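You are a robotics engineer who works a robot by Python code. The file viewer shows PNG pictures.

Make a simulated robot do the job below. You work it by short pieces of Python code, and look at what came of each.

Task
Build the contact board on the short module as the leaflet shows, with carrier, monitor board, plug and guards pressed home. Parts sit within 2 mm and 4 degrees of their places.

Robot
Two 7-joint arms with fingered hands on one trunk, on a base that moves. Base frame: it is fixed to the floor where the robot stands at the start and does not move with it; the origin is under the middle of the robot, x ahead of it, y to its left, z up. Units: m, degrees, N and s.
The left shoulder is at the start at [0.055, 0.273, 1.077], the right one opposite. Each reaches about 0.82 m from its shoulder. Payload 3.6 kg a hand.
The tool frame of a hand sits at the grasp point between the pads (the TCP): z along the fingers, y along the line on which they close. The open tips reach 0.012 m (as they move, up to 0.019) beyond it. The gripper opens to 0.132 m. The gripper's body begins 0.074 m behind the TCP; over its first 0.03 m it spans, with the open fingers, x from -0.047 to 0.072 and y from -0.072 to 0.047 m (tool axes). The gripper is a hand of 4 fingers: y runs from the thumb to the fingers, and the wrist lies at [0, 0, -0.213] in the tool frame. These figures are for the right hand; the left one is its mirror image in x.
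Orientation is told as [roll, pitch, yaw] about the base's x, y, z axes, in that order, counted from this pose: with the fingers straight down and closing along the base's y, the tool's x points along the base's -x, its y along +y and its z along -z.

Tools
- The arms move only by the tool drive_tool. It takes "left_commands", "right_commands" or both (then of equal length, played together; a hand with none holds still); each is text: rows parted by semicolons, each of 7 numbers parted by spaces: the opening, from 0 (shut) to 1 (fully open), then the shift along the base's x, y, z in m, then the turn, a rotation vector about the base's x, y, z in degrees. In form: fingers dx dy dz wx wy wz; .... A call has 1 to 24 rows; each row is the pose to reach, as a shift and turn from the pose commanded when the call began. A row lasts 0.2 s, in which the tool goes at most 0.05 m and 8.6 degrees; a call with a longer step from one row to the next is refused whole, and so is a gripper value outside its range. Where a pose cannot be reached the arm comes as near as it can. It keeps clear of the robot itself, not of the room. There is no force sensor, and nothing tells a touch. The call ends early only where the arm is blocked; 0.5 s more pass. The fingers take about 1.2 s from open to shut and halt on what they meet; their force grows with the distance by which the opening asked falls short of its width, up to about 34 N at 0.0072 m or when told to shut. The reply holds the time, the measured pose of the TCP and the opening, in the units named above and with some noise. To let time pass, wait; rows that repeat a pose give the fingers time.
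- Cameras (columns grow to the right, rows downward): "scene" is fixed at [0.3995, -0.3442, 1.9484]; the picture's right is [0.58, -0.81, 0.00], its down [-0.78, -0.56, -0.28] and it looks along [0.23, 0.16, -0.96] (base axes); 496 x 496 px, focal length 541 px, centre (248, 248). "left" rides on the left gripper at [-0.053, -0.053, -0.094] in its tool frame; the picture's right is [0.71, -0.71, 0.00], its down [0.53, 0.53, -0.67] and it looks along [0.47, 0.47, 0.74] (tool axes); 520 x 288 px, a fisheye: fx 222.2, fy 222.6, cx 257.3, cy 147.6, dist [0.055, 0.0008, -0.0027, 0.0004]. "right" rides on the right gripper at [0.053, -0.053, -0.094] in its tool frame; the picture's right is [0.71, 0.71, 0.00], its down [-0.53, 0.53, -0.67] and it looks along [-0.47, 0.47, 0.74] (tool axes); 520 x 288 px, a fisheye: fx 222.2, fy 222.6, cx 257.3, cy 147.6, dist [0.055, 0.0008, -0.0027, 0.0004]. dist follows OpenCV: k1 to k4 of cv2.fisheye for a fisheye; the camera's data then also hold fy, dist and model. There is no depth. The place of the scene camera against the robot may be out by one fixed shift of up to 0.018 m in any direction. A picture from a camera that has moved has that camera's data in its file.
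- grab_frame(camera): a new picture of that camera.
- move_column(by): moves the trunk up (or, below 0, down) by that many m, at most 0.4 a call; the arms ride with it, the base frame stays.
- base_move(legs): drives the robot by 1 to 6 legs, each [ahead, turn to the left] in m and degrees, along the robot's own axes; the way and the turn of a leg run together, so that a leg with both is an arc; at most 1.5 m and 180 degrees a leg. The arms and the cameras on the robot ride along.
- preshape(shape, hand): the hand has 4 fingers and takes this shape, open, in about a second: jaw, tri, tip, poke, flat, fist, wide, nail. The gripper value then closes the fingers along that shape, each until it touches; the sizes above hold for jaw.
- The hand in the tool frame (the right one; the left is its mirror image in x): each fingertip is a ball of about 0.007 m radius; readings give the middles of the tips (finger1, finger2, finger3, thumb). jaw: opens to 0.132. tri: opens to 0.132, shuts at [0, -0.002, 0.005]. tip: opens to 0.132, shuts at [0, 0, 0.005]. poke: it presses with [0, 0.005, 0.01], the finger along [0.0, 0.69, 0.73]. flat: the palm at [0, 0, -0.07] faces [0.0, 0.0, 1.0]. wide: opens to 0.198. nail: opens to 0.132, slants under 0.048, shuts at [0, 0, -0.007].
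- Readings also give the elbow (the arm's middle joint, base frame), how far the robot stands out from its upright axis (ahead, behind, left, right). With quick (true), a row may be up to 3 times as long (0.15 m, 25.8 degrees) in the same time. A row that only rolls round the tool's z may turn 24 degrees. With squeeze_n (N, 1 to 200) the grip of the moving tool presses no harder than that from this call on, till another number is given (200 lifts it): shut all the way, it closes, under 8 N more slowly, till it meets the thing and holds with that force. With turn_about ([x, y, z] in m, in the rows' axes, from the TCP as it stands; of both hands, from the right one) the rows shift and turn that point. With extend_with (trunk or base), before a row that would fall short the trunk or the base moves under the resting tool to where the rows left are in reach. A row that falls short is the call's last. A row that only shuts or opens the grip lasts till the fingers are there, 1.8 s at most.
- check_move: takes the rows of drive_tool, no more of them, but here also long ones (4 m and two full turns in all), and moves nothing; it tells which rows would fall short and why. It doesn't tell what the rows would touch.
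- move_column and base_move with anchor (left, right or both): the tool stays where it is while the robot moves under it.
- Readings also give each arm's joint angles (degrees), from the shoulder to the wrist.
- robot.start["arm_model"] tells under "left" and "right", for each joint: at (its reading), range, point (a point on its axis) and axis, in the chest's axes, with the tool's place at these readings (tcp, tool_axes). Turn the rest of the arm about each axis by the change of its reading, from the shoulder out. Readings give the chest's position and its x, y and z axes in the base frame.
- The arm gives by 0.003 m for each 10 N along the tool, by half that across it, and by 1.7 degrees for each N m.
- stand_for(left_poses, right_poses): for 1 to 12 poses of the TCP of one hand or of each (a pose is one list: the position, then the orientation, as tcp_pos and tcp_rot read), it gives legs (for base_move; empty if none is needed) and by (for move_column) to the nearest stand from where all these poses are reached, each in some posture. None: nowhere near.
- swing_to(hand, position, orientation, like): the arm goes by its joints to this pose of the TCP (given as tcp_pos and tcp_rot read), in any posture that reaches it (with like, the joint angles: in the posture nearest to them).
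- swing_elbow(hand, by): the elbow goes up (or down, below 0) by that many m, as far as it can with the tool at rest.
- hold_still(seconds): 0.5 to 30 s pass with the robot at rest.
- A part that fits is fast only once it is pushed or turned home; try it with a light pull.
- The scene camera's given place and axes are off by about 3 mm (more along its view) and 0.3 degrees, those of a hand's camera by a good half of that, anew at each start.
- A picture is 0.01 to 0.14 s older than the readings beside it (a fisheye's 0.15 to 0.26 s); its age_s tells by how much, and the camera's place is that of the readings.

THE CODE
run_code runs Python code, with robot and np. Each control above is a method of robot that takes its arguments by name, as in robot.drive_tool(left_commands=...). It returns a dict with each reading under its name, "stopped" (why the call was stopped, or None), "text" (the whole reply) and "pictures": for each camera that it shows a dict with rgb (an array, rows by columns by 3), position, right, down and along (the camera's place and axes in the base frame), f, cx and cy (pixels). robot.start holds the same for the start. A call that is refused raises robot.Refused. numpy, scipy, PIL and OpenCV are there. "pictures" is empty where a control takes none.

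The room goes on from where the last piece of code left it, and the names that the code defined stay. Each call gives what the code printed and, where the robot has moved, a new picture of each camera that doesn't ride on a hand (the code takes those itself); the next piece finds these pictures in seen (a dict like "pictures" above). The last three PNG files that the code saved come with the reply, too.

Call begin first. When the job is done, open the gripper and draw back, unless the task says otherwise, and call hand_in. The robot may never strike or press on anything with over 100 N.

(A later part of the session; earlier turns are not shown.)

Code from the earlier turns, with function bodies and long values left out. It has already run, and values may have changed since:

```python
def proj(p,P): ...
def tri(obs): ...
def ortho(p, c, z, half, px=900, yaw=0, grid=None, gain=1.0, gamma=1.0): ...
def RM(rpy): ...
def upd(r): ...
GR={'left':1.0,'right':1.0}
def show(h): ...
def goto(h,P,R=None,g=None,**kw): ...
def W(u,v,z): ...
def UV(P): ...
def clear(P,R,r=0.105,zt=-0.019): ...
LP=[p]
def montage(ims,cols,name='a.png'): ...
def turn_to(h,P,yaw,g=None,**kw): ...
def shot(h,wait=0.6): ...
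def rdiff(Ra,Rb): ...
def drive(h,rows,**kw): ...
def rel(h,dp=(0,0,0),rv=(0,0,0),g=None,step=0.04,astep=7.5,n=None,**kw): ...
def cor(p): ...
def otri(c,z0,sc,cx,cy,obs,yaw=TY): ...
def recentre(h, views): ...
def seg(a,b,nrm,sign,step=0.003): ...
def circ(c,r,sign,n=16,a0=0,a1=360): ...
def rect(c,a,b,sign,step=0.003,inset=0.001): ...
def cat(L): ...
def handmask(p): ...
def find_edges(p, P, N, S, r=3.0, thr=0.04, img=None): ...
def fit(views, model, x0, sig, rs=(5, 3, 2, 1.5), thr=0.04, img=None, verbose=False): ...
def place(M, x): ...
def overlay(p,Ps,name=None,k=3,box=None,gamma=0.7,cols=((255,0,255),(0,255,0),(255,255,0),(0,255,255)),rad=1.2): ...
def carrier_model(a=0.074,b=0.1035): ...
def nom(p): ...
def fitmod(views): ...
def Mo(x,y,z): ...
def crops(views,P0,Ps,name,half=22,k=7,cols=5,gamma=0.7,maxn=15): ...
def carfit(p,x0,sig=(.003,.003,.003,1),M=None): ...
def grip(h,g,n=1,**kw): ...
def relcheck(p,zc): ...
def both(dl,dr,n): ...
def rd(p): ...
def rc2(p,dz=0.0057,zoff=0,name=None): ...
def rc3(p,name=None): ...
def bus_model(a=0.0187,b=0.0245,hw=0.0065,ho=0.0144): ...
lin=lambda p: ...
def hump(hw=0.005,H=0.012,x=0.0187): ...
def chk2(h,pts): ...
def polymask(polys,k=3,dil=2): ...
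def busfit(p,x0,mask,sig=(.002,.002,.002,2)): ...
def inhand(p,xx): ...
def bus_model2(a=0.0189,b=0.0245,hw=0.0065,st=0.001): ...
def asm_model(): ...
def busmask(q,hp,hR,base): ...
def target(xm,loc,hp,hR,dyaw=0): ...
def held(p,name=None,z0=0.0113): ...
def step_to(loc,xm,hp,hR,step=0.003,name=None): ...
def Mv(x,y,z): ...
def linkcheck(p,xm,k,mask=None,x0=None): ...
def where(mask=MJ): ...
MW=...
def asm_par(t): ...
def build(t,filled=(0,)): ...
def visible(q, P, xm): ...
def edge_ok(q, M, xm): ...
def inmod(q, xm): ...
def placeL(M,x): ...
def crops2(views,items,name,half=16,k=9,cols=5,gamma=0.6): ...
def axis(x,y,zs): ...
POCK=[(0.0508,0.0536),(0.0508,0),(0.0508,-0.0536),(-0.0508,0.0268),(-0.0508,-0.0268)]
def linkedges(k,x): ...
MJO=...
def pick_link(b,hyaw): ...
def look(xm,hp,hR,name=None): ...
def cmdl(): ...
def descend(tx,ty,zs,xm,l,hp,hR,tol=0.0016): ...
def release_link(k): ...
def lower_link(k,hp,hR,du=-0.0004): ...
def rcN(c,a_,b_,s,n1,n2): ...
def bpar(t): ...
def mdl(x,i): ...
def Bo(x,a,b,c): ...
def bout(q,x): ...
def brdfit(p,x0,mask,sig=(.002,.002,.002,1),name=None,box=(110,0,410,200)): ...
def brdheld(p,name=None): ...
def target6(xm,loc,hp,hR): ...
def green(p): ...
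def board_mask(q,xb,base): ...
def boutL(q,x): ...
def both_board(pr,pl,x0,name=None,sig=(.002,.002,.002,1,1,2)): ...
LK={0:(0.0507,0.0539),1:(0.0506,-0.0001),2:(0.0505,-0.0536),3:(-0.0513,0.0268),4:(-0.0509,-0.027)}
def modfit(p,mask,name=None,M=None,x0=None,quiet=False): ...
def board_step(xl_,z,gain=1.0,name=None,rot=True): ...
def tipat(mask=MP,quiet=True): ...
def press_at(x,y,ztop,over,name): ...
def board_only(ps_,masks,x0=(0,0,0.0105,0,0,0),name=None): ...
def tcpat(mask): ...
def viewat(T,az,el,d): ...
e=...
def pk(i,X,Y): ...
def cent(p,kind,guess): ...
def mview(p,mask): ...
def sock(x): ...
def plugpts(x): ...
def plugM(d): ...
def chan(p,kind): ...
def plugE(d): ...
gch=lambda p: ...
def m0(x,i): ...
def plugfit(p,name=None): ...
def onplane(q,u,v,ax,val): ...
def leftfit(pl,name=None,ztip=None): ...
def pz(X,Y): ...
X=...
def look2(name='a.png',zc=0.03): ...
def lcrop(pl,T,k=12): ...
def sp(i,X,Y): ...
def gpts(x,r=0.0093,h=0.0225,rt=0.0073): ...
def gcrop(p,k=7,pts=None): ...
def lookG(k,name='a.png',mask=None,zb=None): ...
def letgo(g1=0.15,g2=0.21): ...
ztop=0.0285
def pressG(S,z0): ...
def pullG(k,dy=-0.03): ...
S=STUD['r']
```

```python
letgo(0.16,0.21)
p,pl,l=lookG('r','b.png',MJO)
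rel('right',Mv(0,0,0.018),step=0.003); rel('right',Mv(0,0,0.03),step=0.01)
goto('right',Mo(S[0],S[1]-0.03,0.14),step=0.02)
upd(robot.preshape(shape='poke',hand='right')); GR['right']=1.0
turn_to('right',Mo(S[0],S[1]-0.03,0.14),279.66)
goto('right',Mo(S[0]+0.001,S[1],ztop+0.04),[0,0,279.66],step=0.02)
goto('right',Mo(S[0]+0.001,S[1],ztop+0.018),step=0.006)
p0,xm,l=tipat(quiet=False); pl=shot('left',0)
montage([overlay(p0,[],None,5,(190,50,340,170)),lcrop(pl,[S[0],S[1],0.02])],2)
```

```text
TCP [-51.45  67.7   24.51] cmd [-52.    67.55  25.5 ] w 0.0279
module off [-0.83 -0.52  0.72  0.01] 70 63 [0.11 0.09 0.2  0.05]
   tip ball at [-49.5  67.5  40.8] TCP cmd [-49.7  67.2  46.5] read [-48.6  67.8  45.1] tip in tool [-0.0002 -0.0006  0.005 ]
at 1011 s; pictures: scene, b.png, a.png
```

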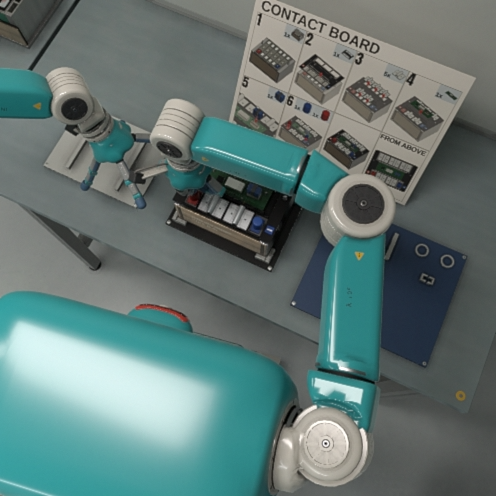

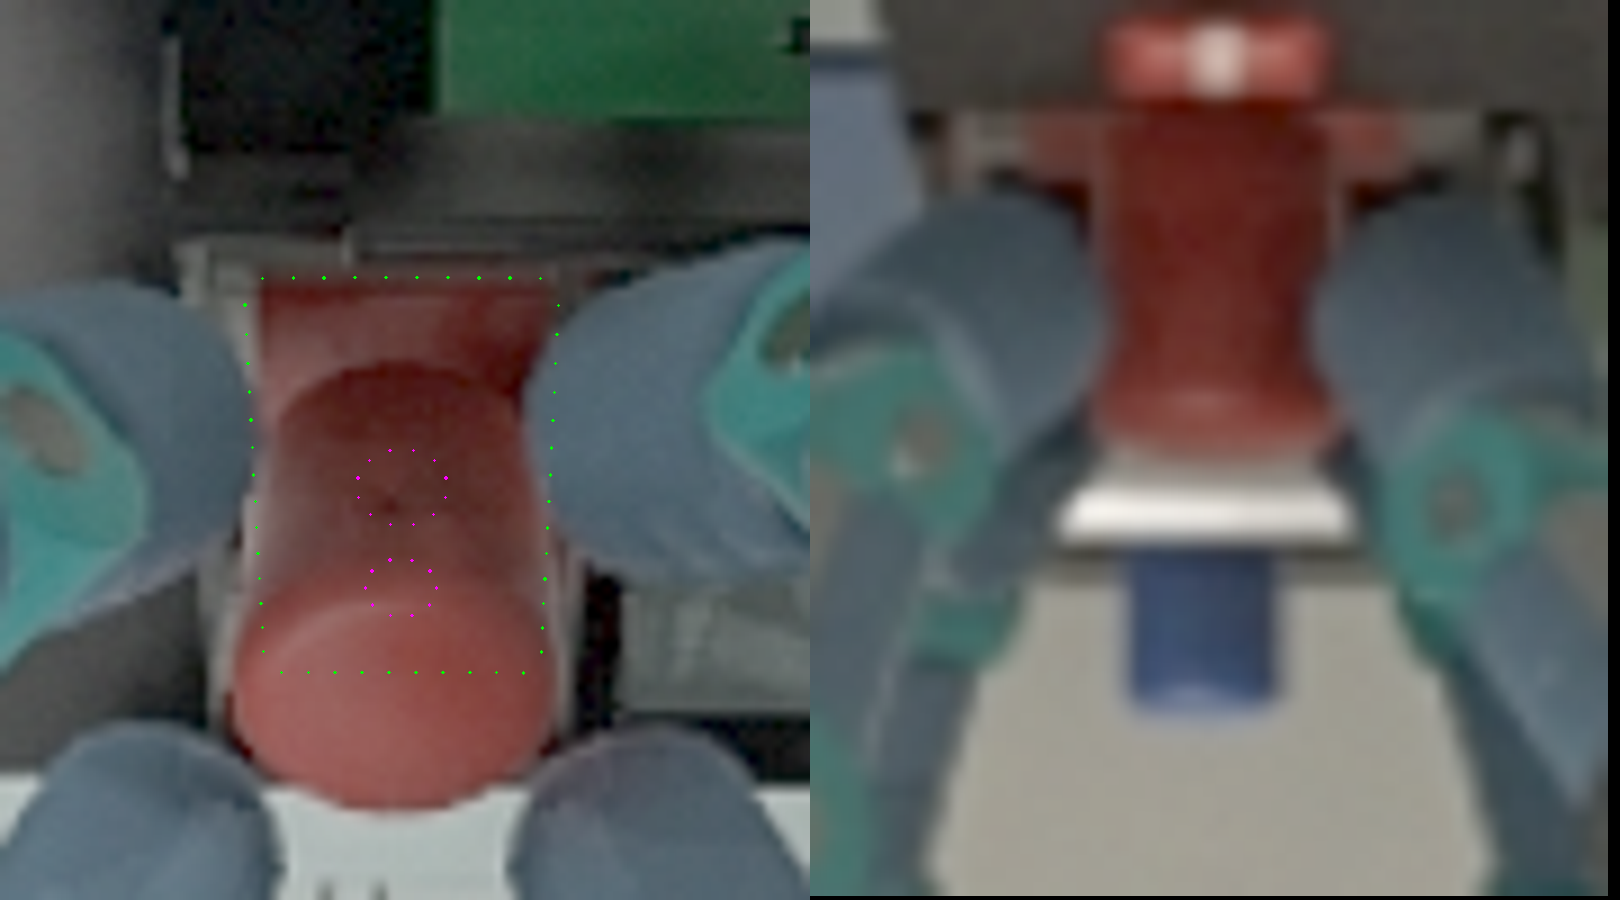

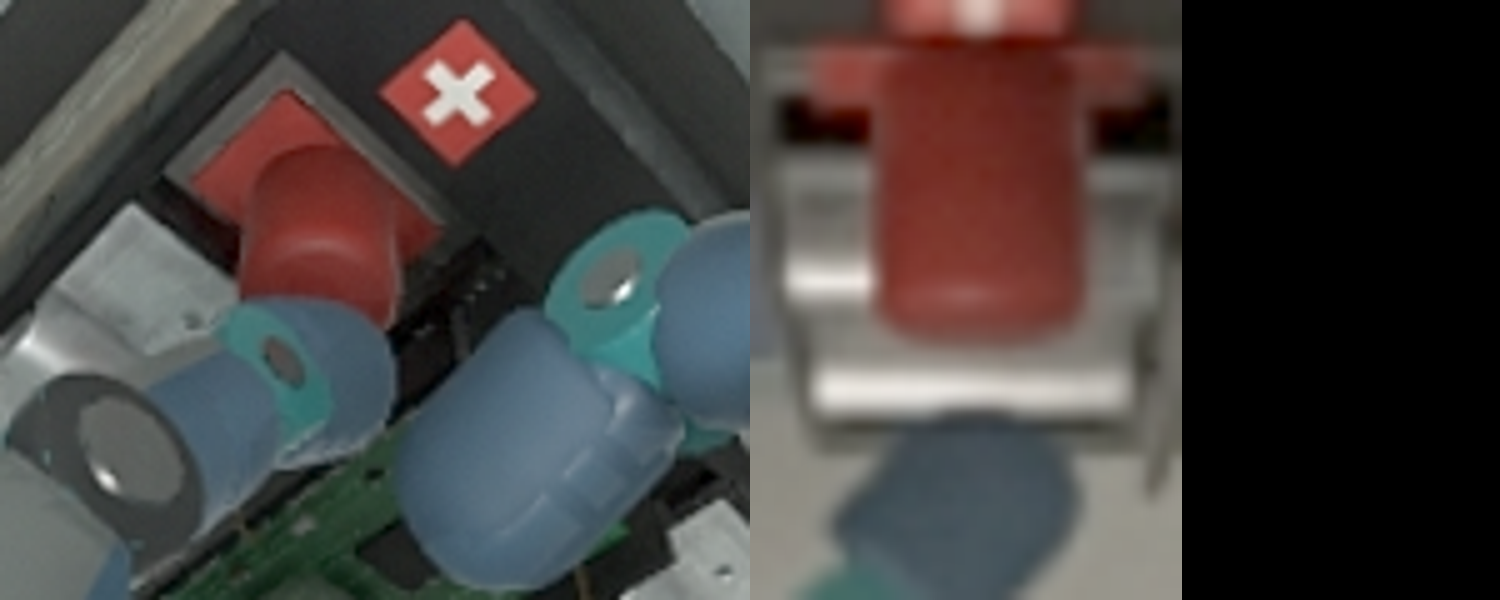

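```python
rel('right',Mv(0.0002,-0.0002,-0.002),step=0.002)
pressG(S,0.0387)
```

```text
cmd [-49.5  67.   40.7] read [-49.3  67.4  40.9] [-0.0002 -0.0006  0.005 ]
cmd [-49.5  67.   37.7] read [-49.8  66.4  39.2] [-0.0002 -0.0006  0.005 ]
cmd [-49.5  67.   33.7] read [-50.2  66.4  37.5] [0.0001 0.0006 0.0044]
cmd [-49.5  67.   28.7] read [-50.6  66.7  36.8] [0.0001 0.0006 0.0044]
at 1022 s; pictures: scene, a.png, b.png
```

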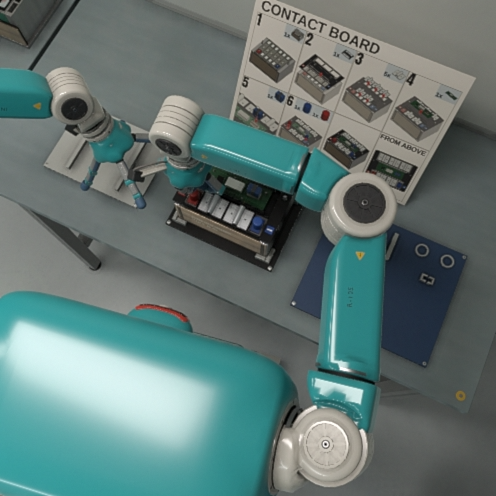

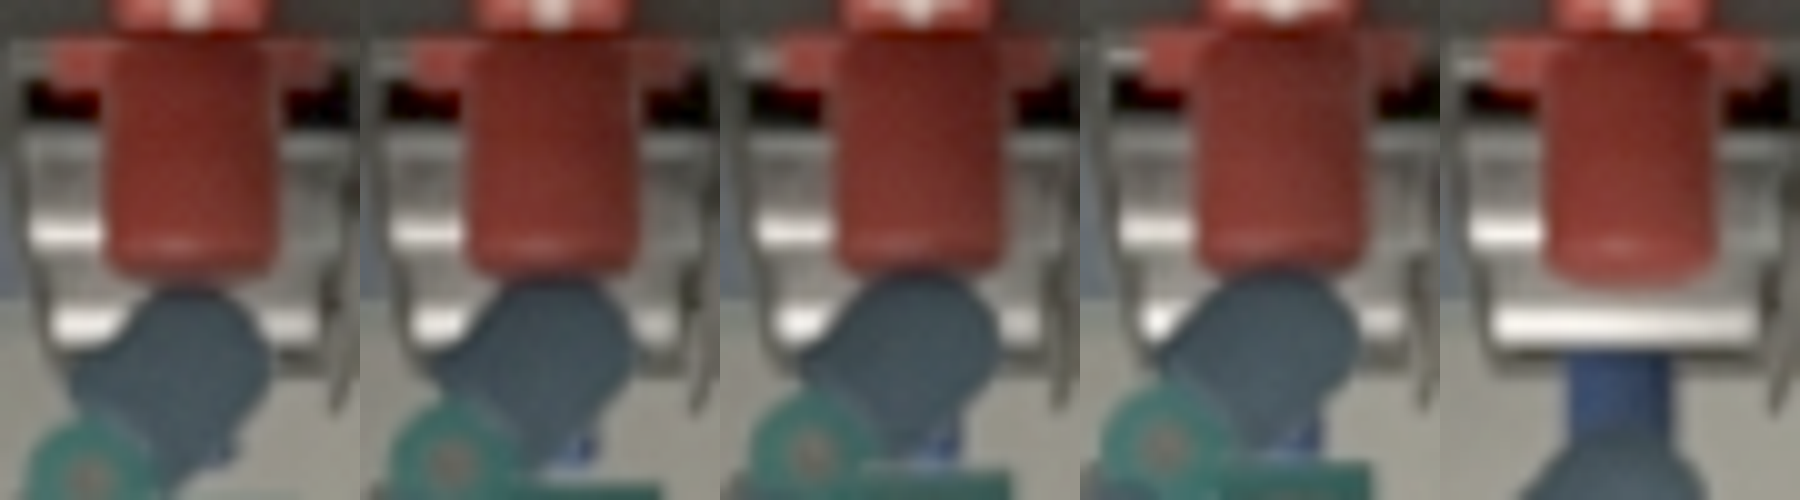

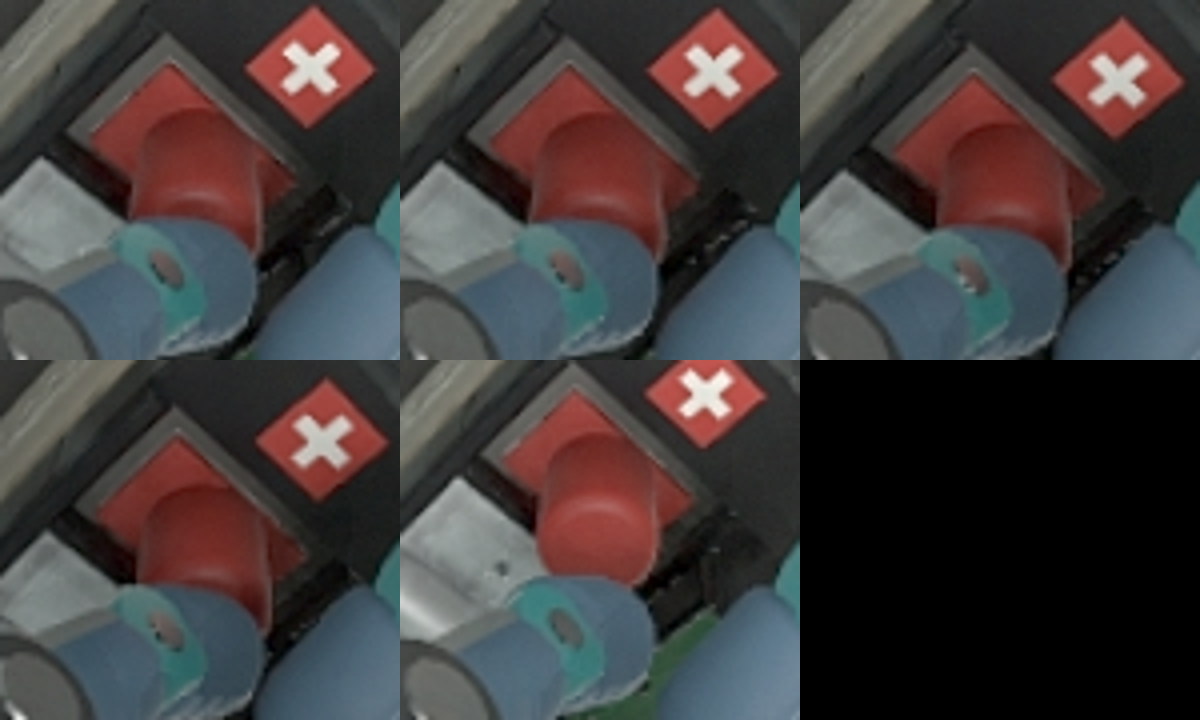

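```python
k='r'
goto('right',Mo(S[0],S[1]-0.03,0.14),step=0.02)
turn_to('right',Mo(S[0],S[1]-0.03,0.14),144.66)
upd(robot.preshape(shape='jaw',hand='right')); GR['right']=1.0
grip('right',0.21,2); GR['right']=0.21
goto('right',Mo(S[0]-0.0012,S[1],0.065),step=0.02); goto('right',Mo(S[0]-0.0012,S[1],0.045),step=0.005)
p,pl,l=lookG(k,'c.png',MJO)
d=np.array([-0.0511-l[0],0.0675-l[1],0]); assert np.abs(d).max()<0.003
rel('right',Mv(*d),step=0.002); rel('right',Mv(0,0,0.0255-l[2]),step=0.003)
p,pl,l=lookG(k,'c.png',MJO); ims=[lcrop(pl,[S[0],S[1],0.02],12)]
grip('right',0.0,1,squeeze_n=8); GR['right']=0.0
p,pl,l=lookG(k,'c.png'); ims.append(lcrop(pl,[S[0],S[1],0.02],12))
for j in range(2):
    rel('right',Mv(0,0,0.0012),step=0.0006)
    p,pl,l=lookG(k,'b.png'); ims.append(lcrop(pl,[S[0],S[1],0.02],12))
montage(ims,4,'a.png')
```

```text
TCP [-51.58  66.29  44.19] cmd [-51.9  67.2  45. ] w 0.0265
TCP [-51.71  68.6   25.2 ] cmd [-51.42  68.41  26.31] w 0.0265
TCP [-50.53  68.45  25.73] cmd [-51.42  68.41  26.31] w 0.0102
TCP [-50.6   68.32  26.03] cmd [-51.42  68.41  27.51] w 0.0101
TCP [-50.5   68.29  26.34] cmd [-51.42  68.41  28.71] w 0.0101
at 1041 s; pictures: scene, c.png, b.png, a.png
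```

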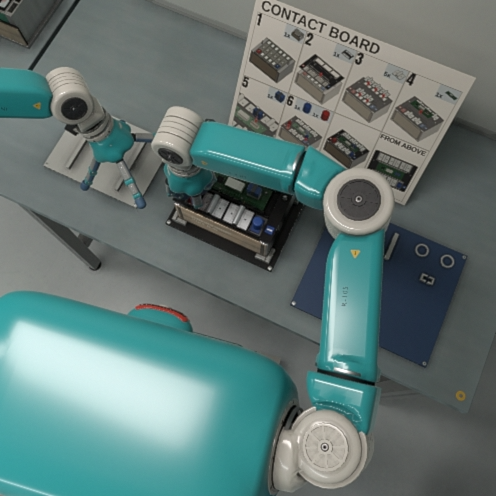

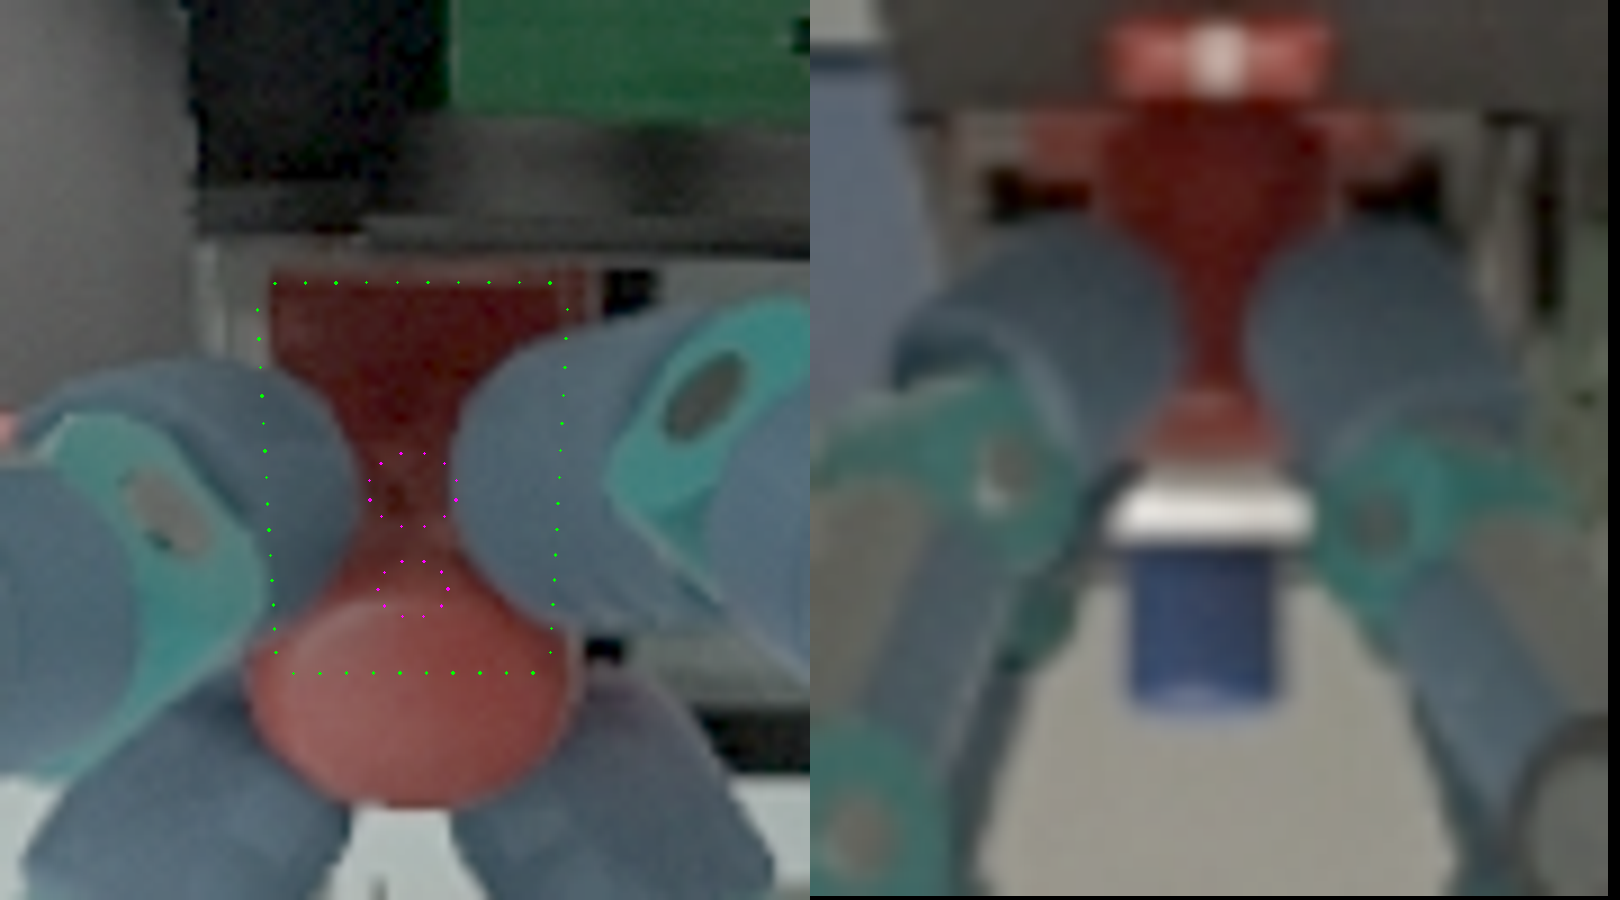

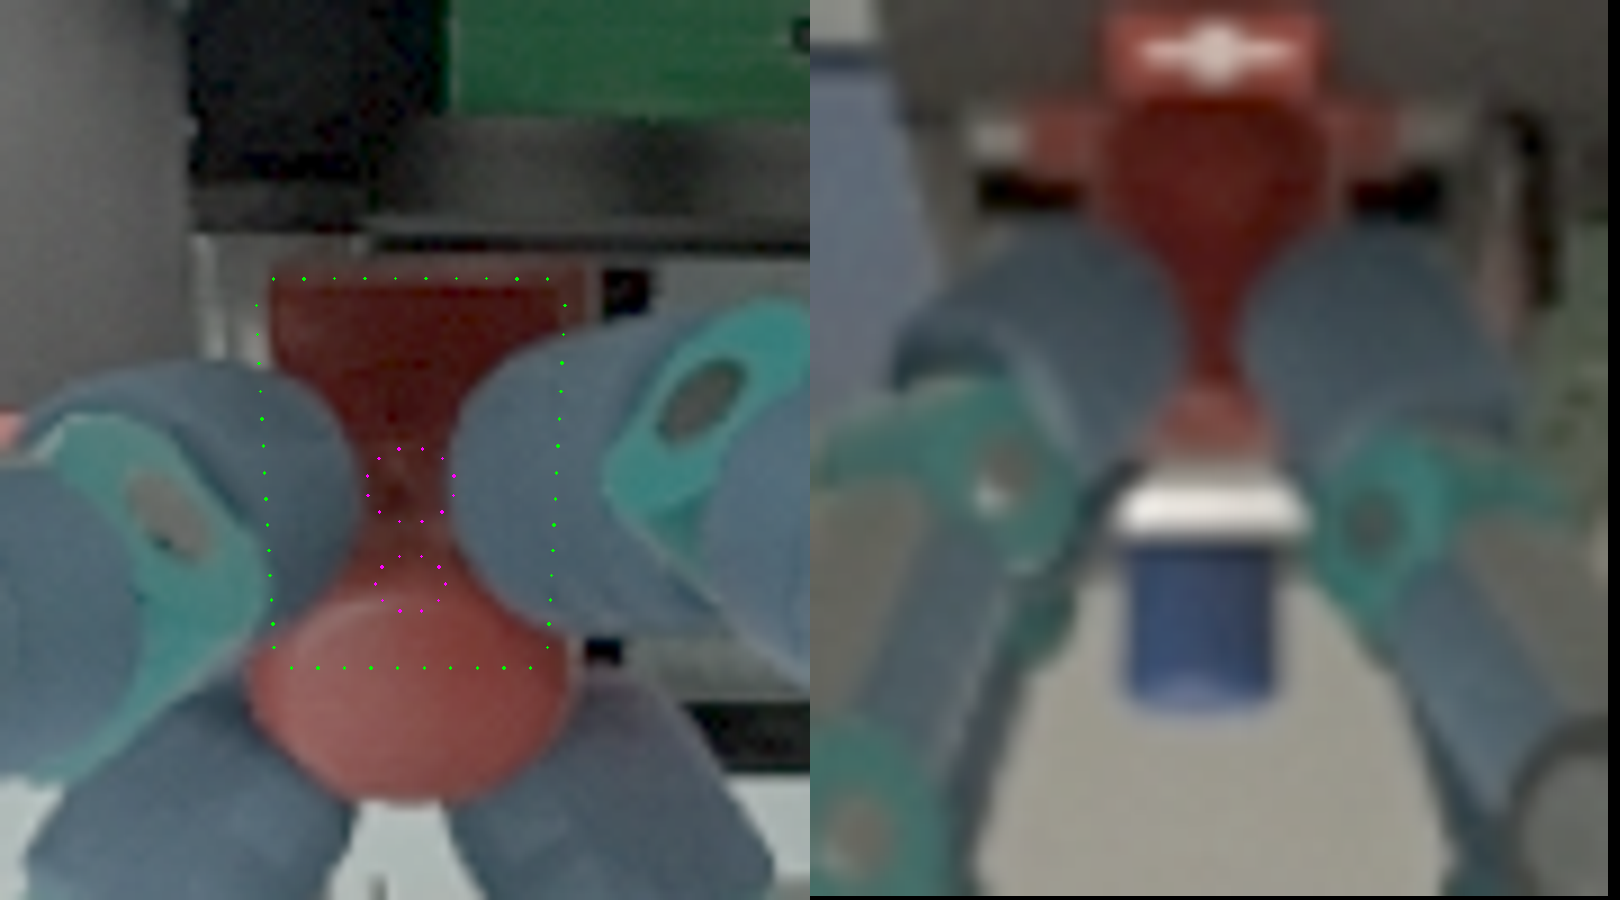

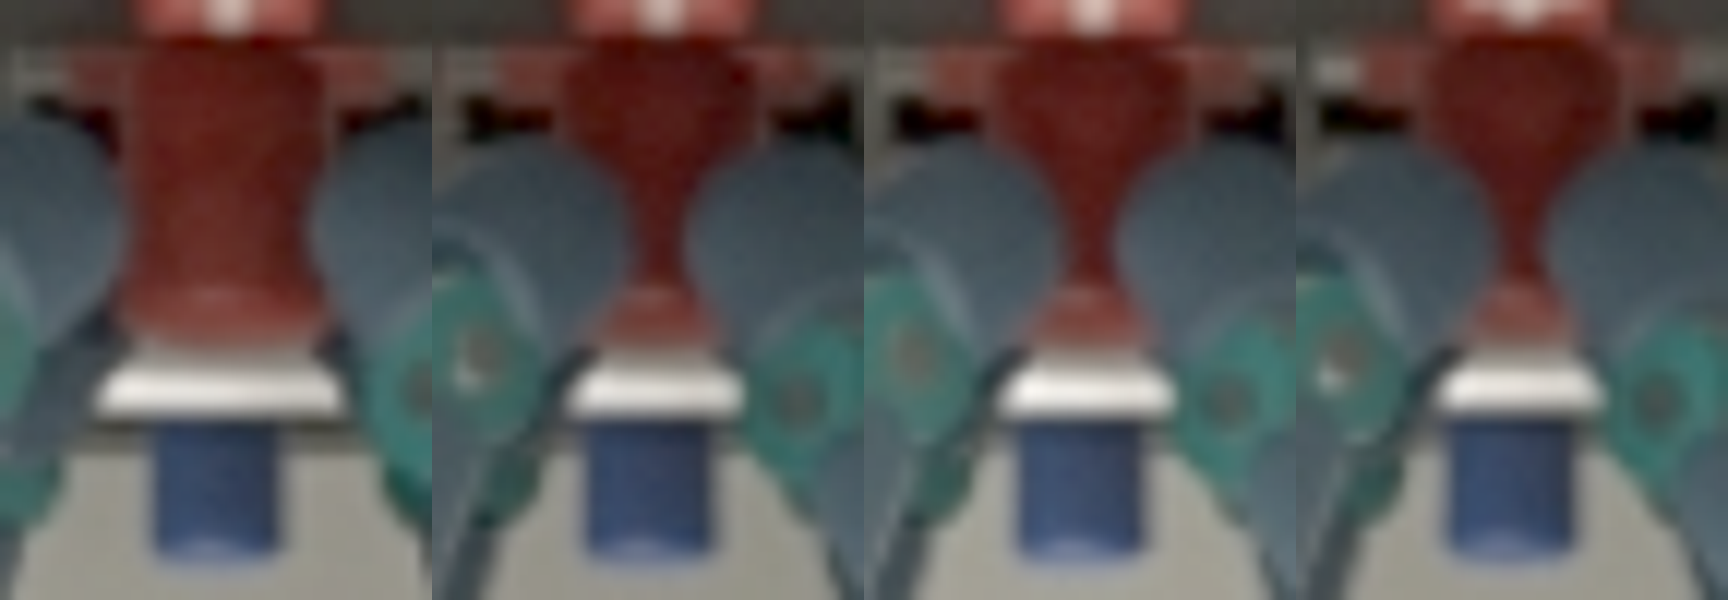

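```python
rel('right',Mv(0,0,-0.0024),step=0.0012)
letgo(0.15,0.23)
rel('right',Mv(0,0,0.018),step=0.003); rel('right',Mv(0,0,0.06),step=0.012)
goto('left',W(0.66,0.14,1.07),[0,0,144.7],step=0.03)
goto('right',Mo(0,0,0.12),step=0.025)
upd(robot.preshape(shape='wide',hand='right')); GR['right']=1.0
FV=[]
for (x,y,yaw) in ((0.03,0.03,144.66),(0.03,-0.03,144.66),(0.0,-0.03,54.66),(0.0,0.03,234.66),(-0.03,0.03,324.66),(-0.03,-0.03,324.66)):
    P=Mo(x,y,0.06); print(clear(P,RM([0,0,yaw])))
    turn_to('right',P,yaw,step=0.02); FV.append(shot('right'))
montage([overlay(p,[],None,2,(50,0,470,250),gamma=0.7) for p in FV],2,'a.png')
print(LK)
```

```text
leaflet 0.104 zmin 1.036
leaflet 0.105 zmin 1.036
leaflet 0.131 zmin 1.036
leaflet 0.130 zmin 1.036
leaflet 0.156 zmin 1.036
leaflet 0.156 zmin 1.036
{0: (0.0507, 0.0539), 1: (0.0506, -0.0001), 2: (0.0505, -0.0536), 3: (-0.0513, 0.0268), 4: (-0.0509, -0.027)}
at 1070 s; pictures: scene, a.png
```

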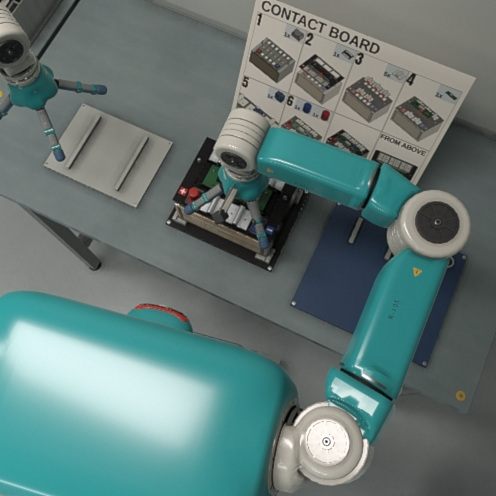

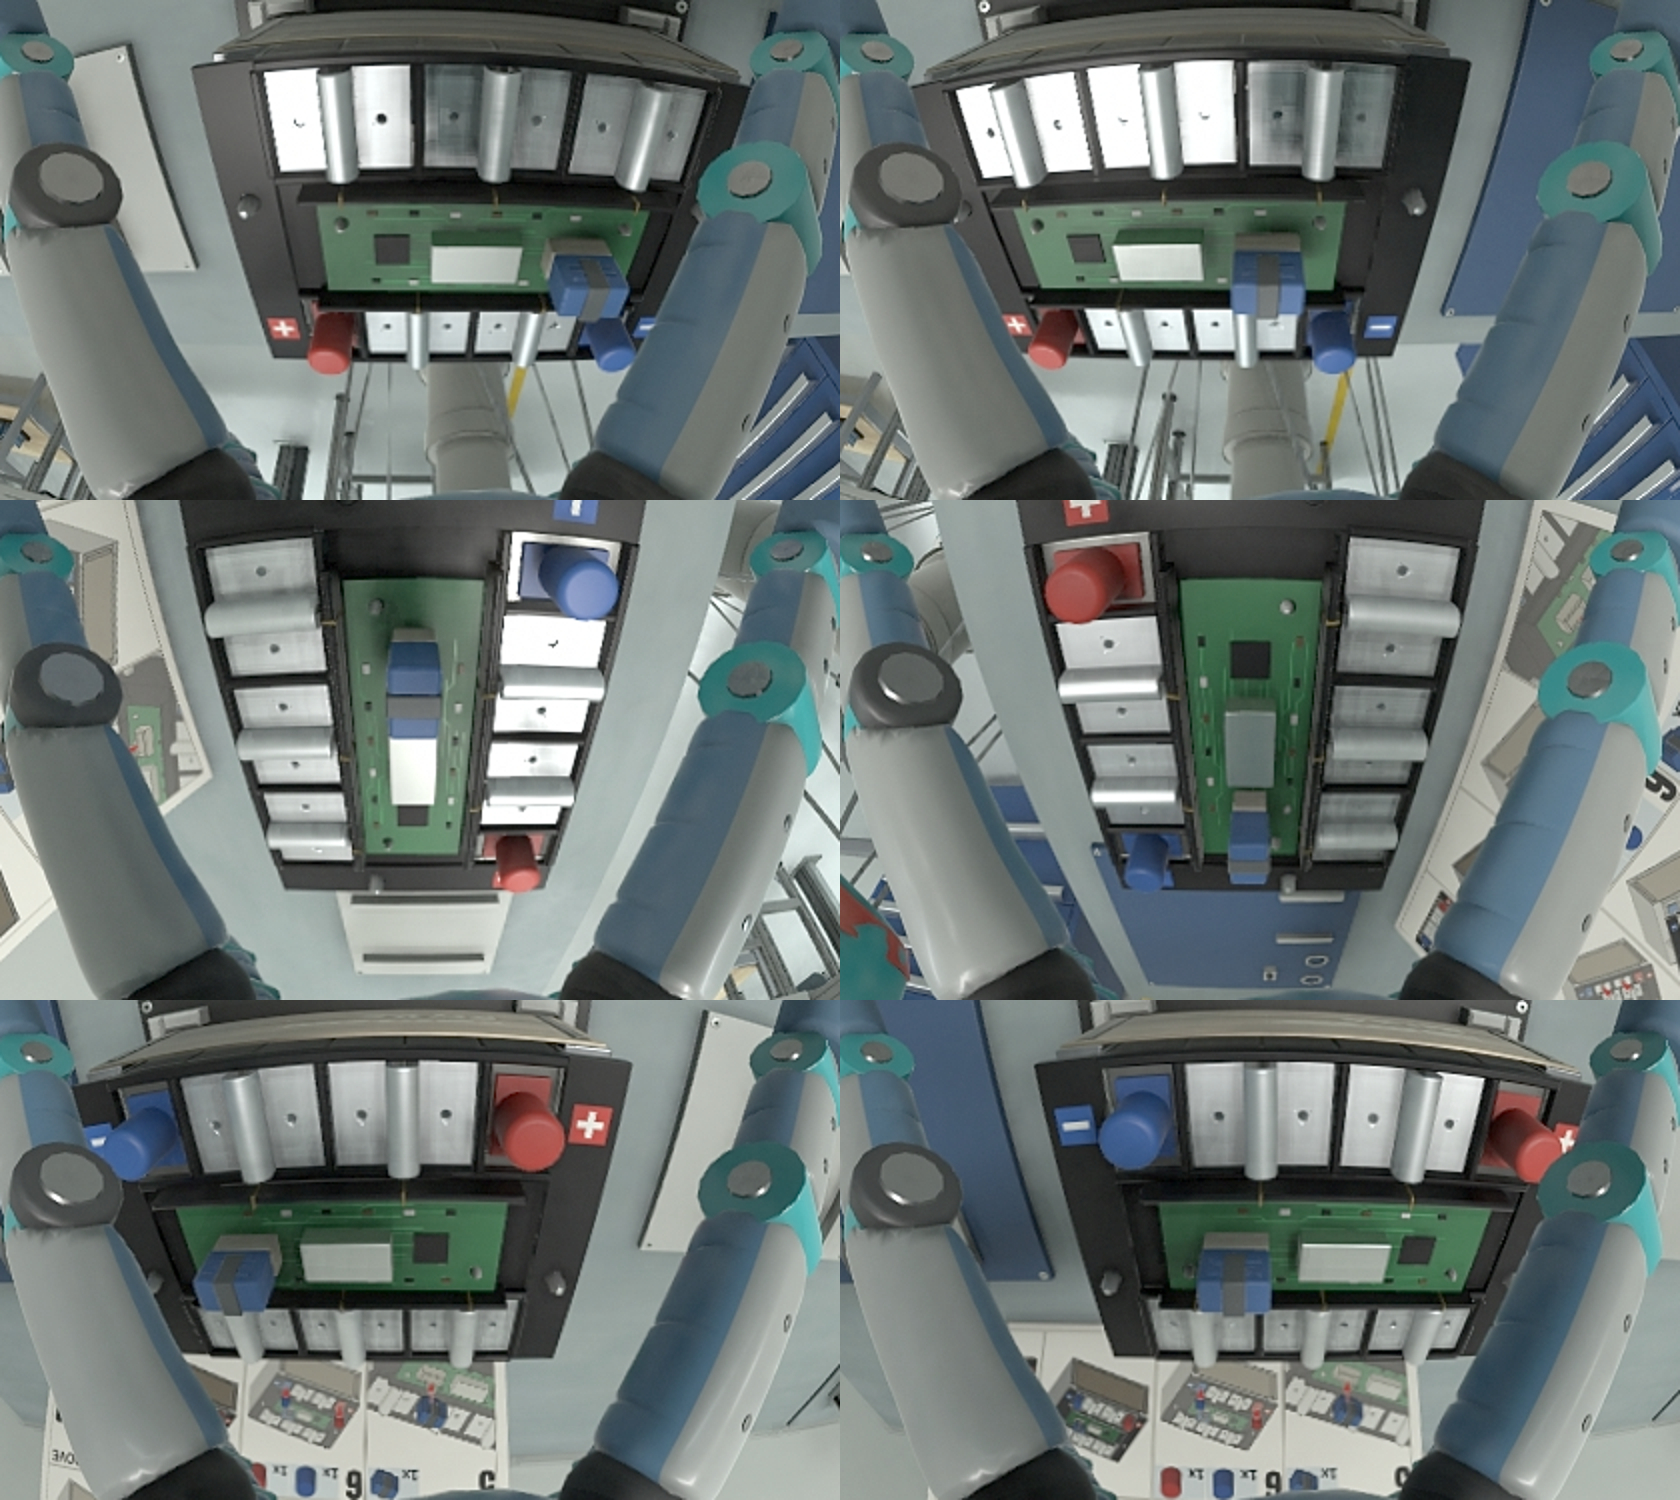

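```python
print(POCK)
FVm=[mview(p,MW) for p in FV]
def hole(q,P):
    c=np.ravel(proj(q,P)); u0,v0=int(round(c[0])),int(round(c[1]))
    if not(8<u0<510 and 8<v0<280) or q['mask'][v0,u0]: return None
    g=q['rgb'][v0-5:v0+6,u0-5:u0+6].astype(float).mean(2); m=np.median(g)
    w=np.clip(m-g-0.12*m,0,None); yy,xx=np.mgrid[-5:6,-5:6]; w*= (xx**2+yy**2)<=20
    if w.max()<0.12*m or (w>0).sum()>30 or (w>0).sum()<5: return None
    return u0+(w*xx).sum()/w.sum(),v0+(w*yy).sum()/w.sum()
for k in range(5):
    H=[]
    for s in (1,-1):
        P=np.array([LK[k][0],LK[k][1]+s*0.0134,0.0036]); obs=[]
        for q in FVm:
            h=hole(q,P)
            if h is not None and np.linalg.norm(q['position']-P)<0.205: obs.append((q,*h))
        while True:
            X,res=tri(obs); e=np.linalg.norm(res,axis=1)
            if e.max()<0.9 or len(obs)<=3: break
            obs.pop(int(e.argmax()))
        H.append(X); print('  link',k,s,np.round(X*1000,1),len(obs),np.round(e.max(),1))
    d=H[0]-H[1]; print('link',k,'centre off',np.round(((H[0]+H[1])/2-[*POCK[k],0.0036])*1000,1),'yaw %.1f tilt %.1f'%(np.degrees(np.arctan2(-d[0],d[1])),np.degrees(np.arctan2(d[2],d[1]))))
ims=[ortho(FVm[i],np.array([x,0,0]),0.0036,(0.024,0.09),px=1500) for i,x in ((0,0.0507),(1,0.0507),(4,-0.051),(5,-0.051))]
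montage(ims,1,'a.png')
```

```text
[(0.0508, 0.0536), (0.0508, 0), (0.0508, -0.0536), (-0.0508, 0.0268), (-0.0508, -0.0268)]
module off [-1.44  0.81  0.94  0.09] 115 106 [0.19 0.15 0.28 0.05]
module off [-0.1   0.42  0.73 -0.04] 127 121 [0.12 0.09 0.18 0.04]
module off [-0.41 -1.05  0.5  -0.05] 131 105 [0.05 0.23 0.1  0.04]
module off [-0.96 -0.11  0.7   0.11] 127 114 [0.05 0.2  0.11 0.04]
module off [0.3  0.1  0.34 0.06] 123 121 [0.12 0.1  0.18 0.04]
module off [ 0.47 -0.36  0.06  0.01] 121 112 [0.1  0.09 0.15 0.04]
  link 0 1 [50.4 68.5  3.2] 3 0.9
  link 0 -1 [50.6 39.8  3.5] 2 0.0
link 0 centre off [-0.3  0.6 -0.2] yaw 0.5 tilt -0.5
  link 1 1 [51.3 14.8  3.1] 3 0.6
  link 1 -1 [ 51.2 -13.8   3. ] 3 0.5
link 1 centre off [ 0.5  0.5 -0.6] yaw -0.2 tilt 0.1
  link 2 1 [ 50.6 -38.9   3.3] 3 0.6
  link 2 -1 [ 50.7 -67.4   3.4] 3 0.4
link 2 centre off [-0.2  0.4 -0.2] yaw 0.2 tilt -0.2
  link 3 1 [-51.3  41.3   3.2] 3 0.1
  link 3 -1 [-51.2  12.8   3. ] 4 0.5
link 3 centre off [-0.4  0.2 -0.5] yaw 0.2 tilt 0.2
  link 4 1 [-51.1 -12.1   3.1] 4 0.4
  link 4 -1 [-50.9 -40.7   3.8] 3 0.7
link 4 centre off [-0.2  0.4 -0.1] yaw 0.5 tilt -1.5
at 1070 s; pictures: a.png
```

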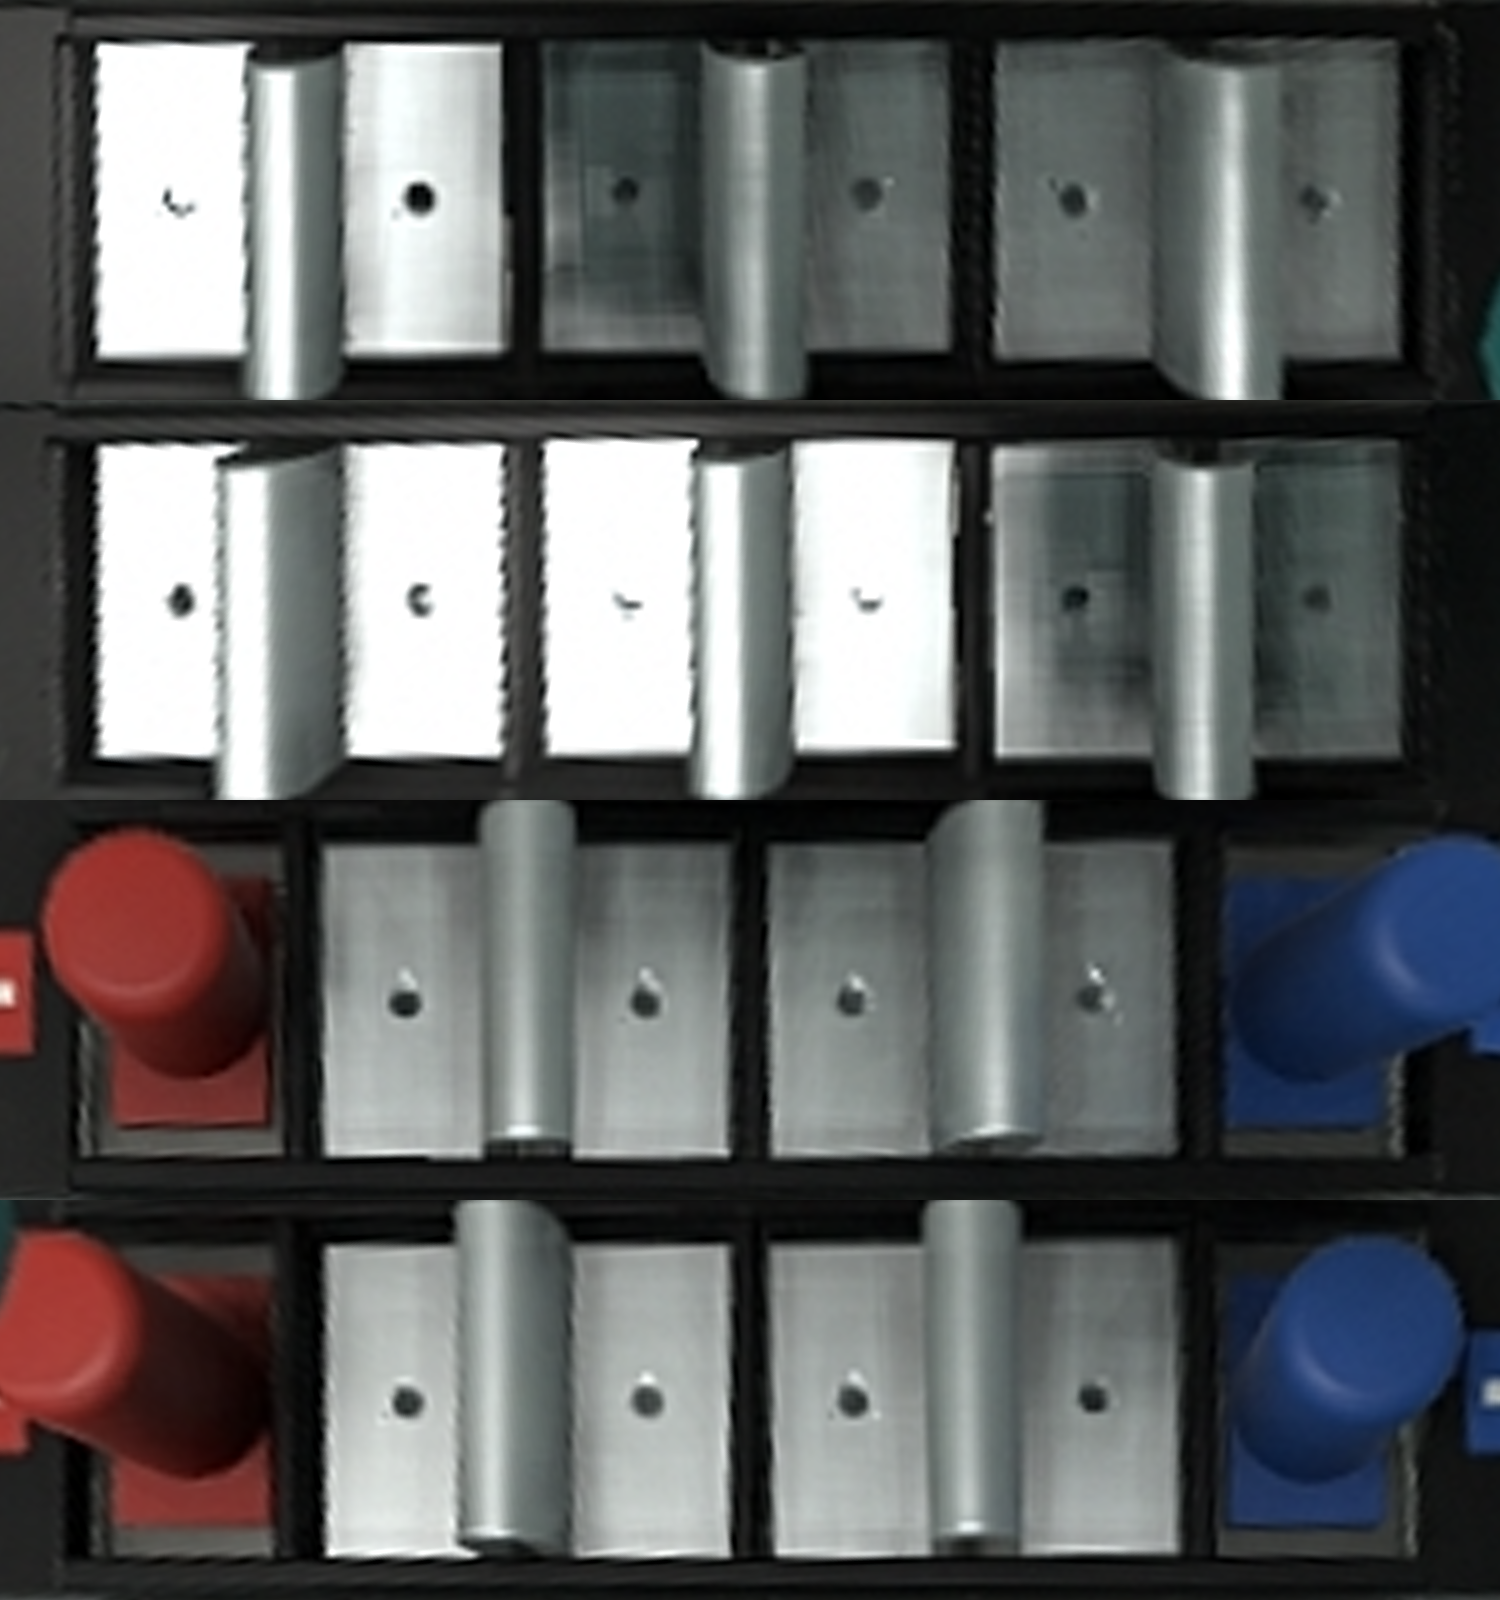

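```python
goto('right',Mo(-0.03,-0.03,0.13),step=0.02)
turn_to('right',W(0.66,-0.56,1.10),144.7,step=0.03)
upd(robot.preshape(shape='jaw',hand='right')); GR['right']=1.0
upd(robot.preshape(shape='jaw',hand='left')); GR['left']=1.0
upd(robot.hold_still(seconds=2)); show('right'); show('left')
print(len(LP),[np.round(UV(p['position']),2) for p in LP])
ps=robot.grab_frame(camera='scene')['pictures']['scene']
overlay(ps,[],'b.png',4,(140,0,490,300),gamma=0.8)
montage([overlay(p,[],None,2,(60,0,460,260),gamma=0.9).rotate(180) for p in LP[-6:]],2,'a.png')
```

```text
right t 1081.0 pos [0.7477, -0.4338, 1.0996] rot [0.2, -0.3, 144.7] w 0.1316 q [90.5, 96.3, -73.3, 124.0, -68.8, 90.8, 12.9]
left t 1081.0 pos [0.6223, 0.2537, 1.0706] rot [0.2, 0.2, 144.8] w 0.1321 q [118.7, 72.4, -117.4, 101.3, -62.0, 71.8, 73.8]
3 [array([ 0.7 , -0.52,  1.11]), array([ 0.73, -0.25,  1.11]), array([ 0.76, -0.27,  1.16])]
at 1081 s; pictures: scene, b.png, a.png
```

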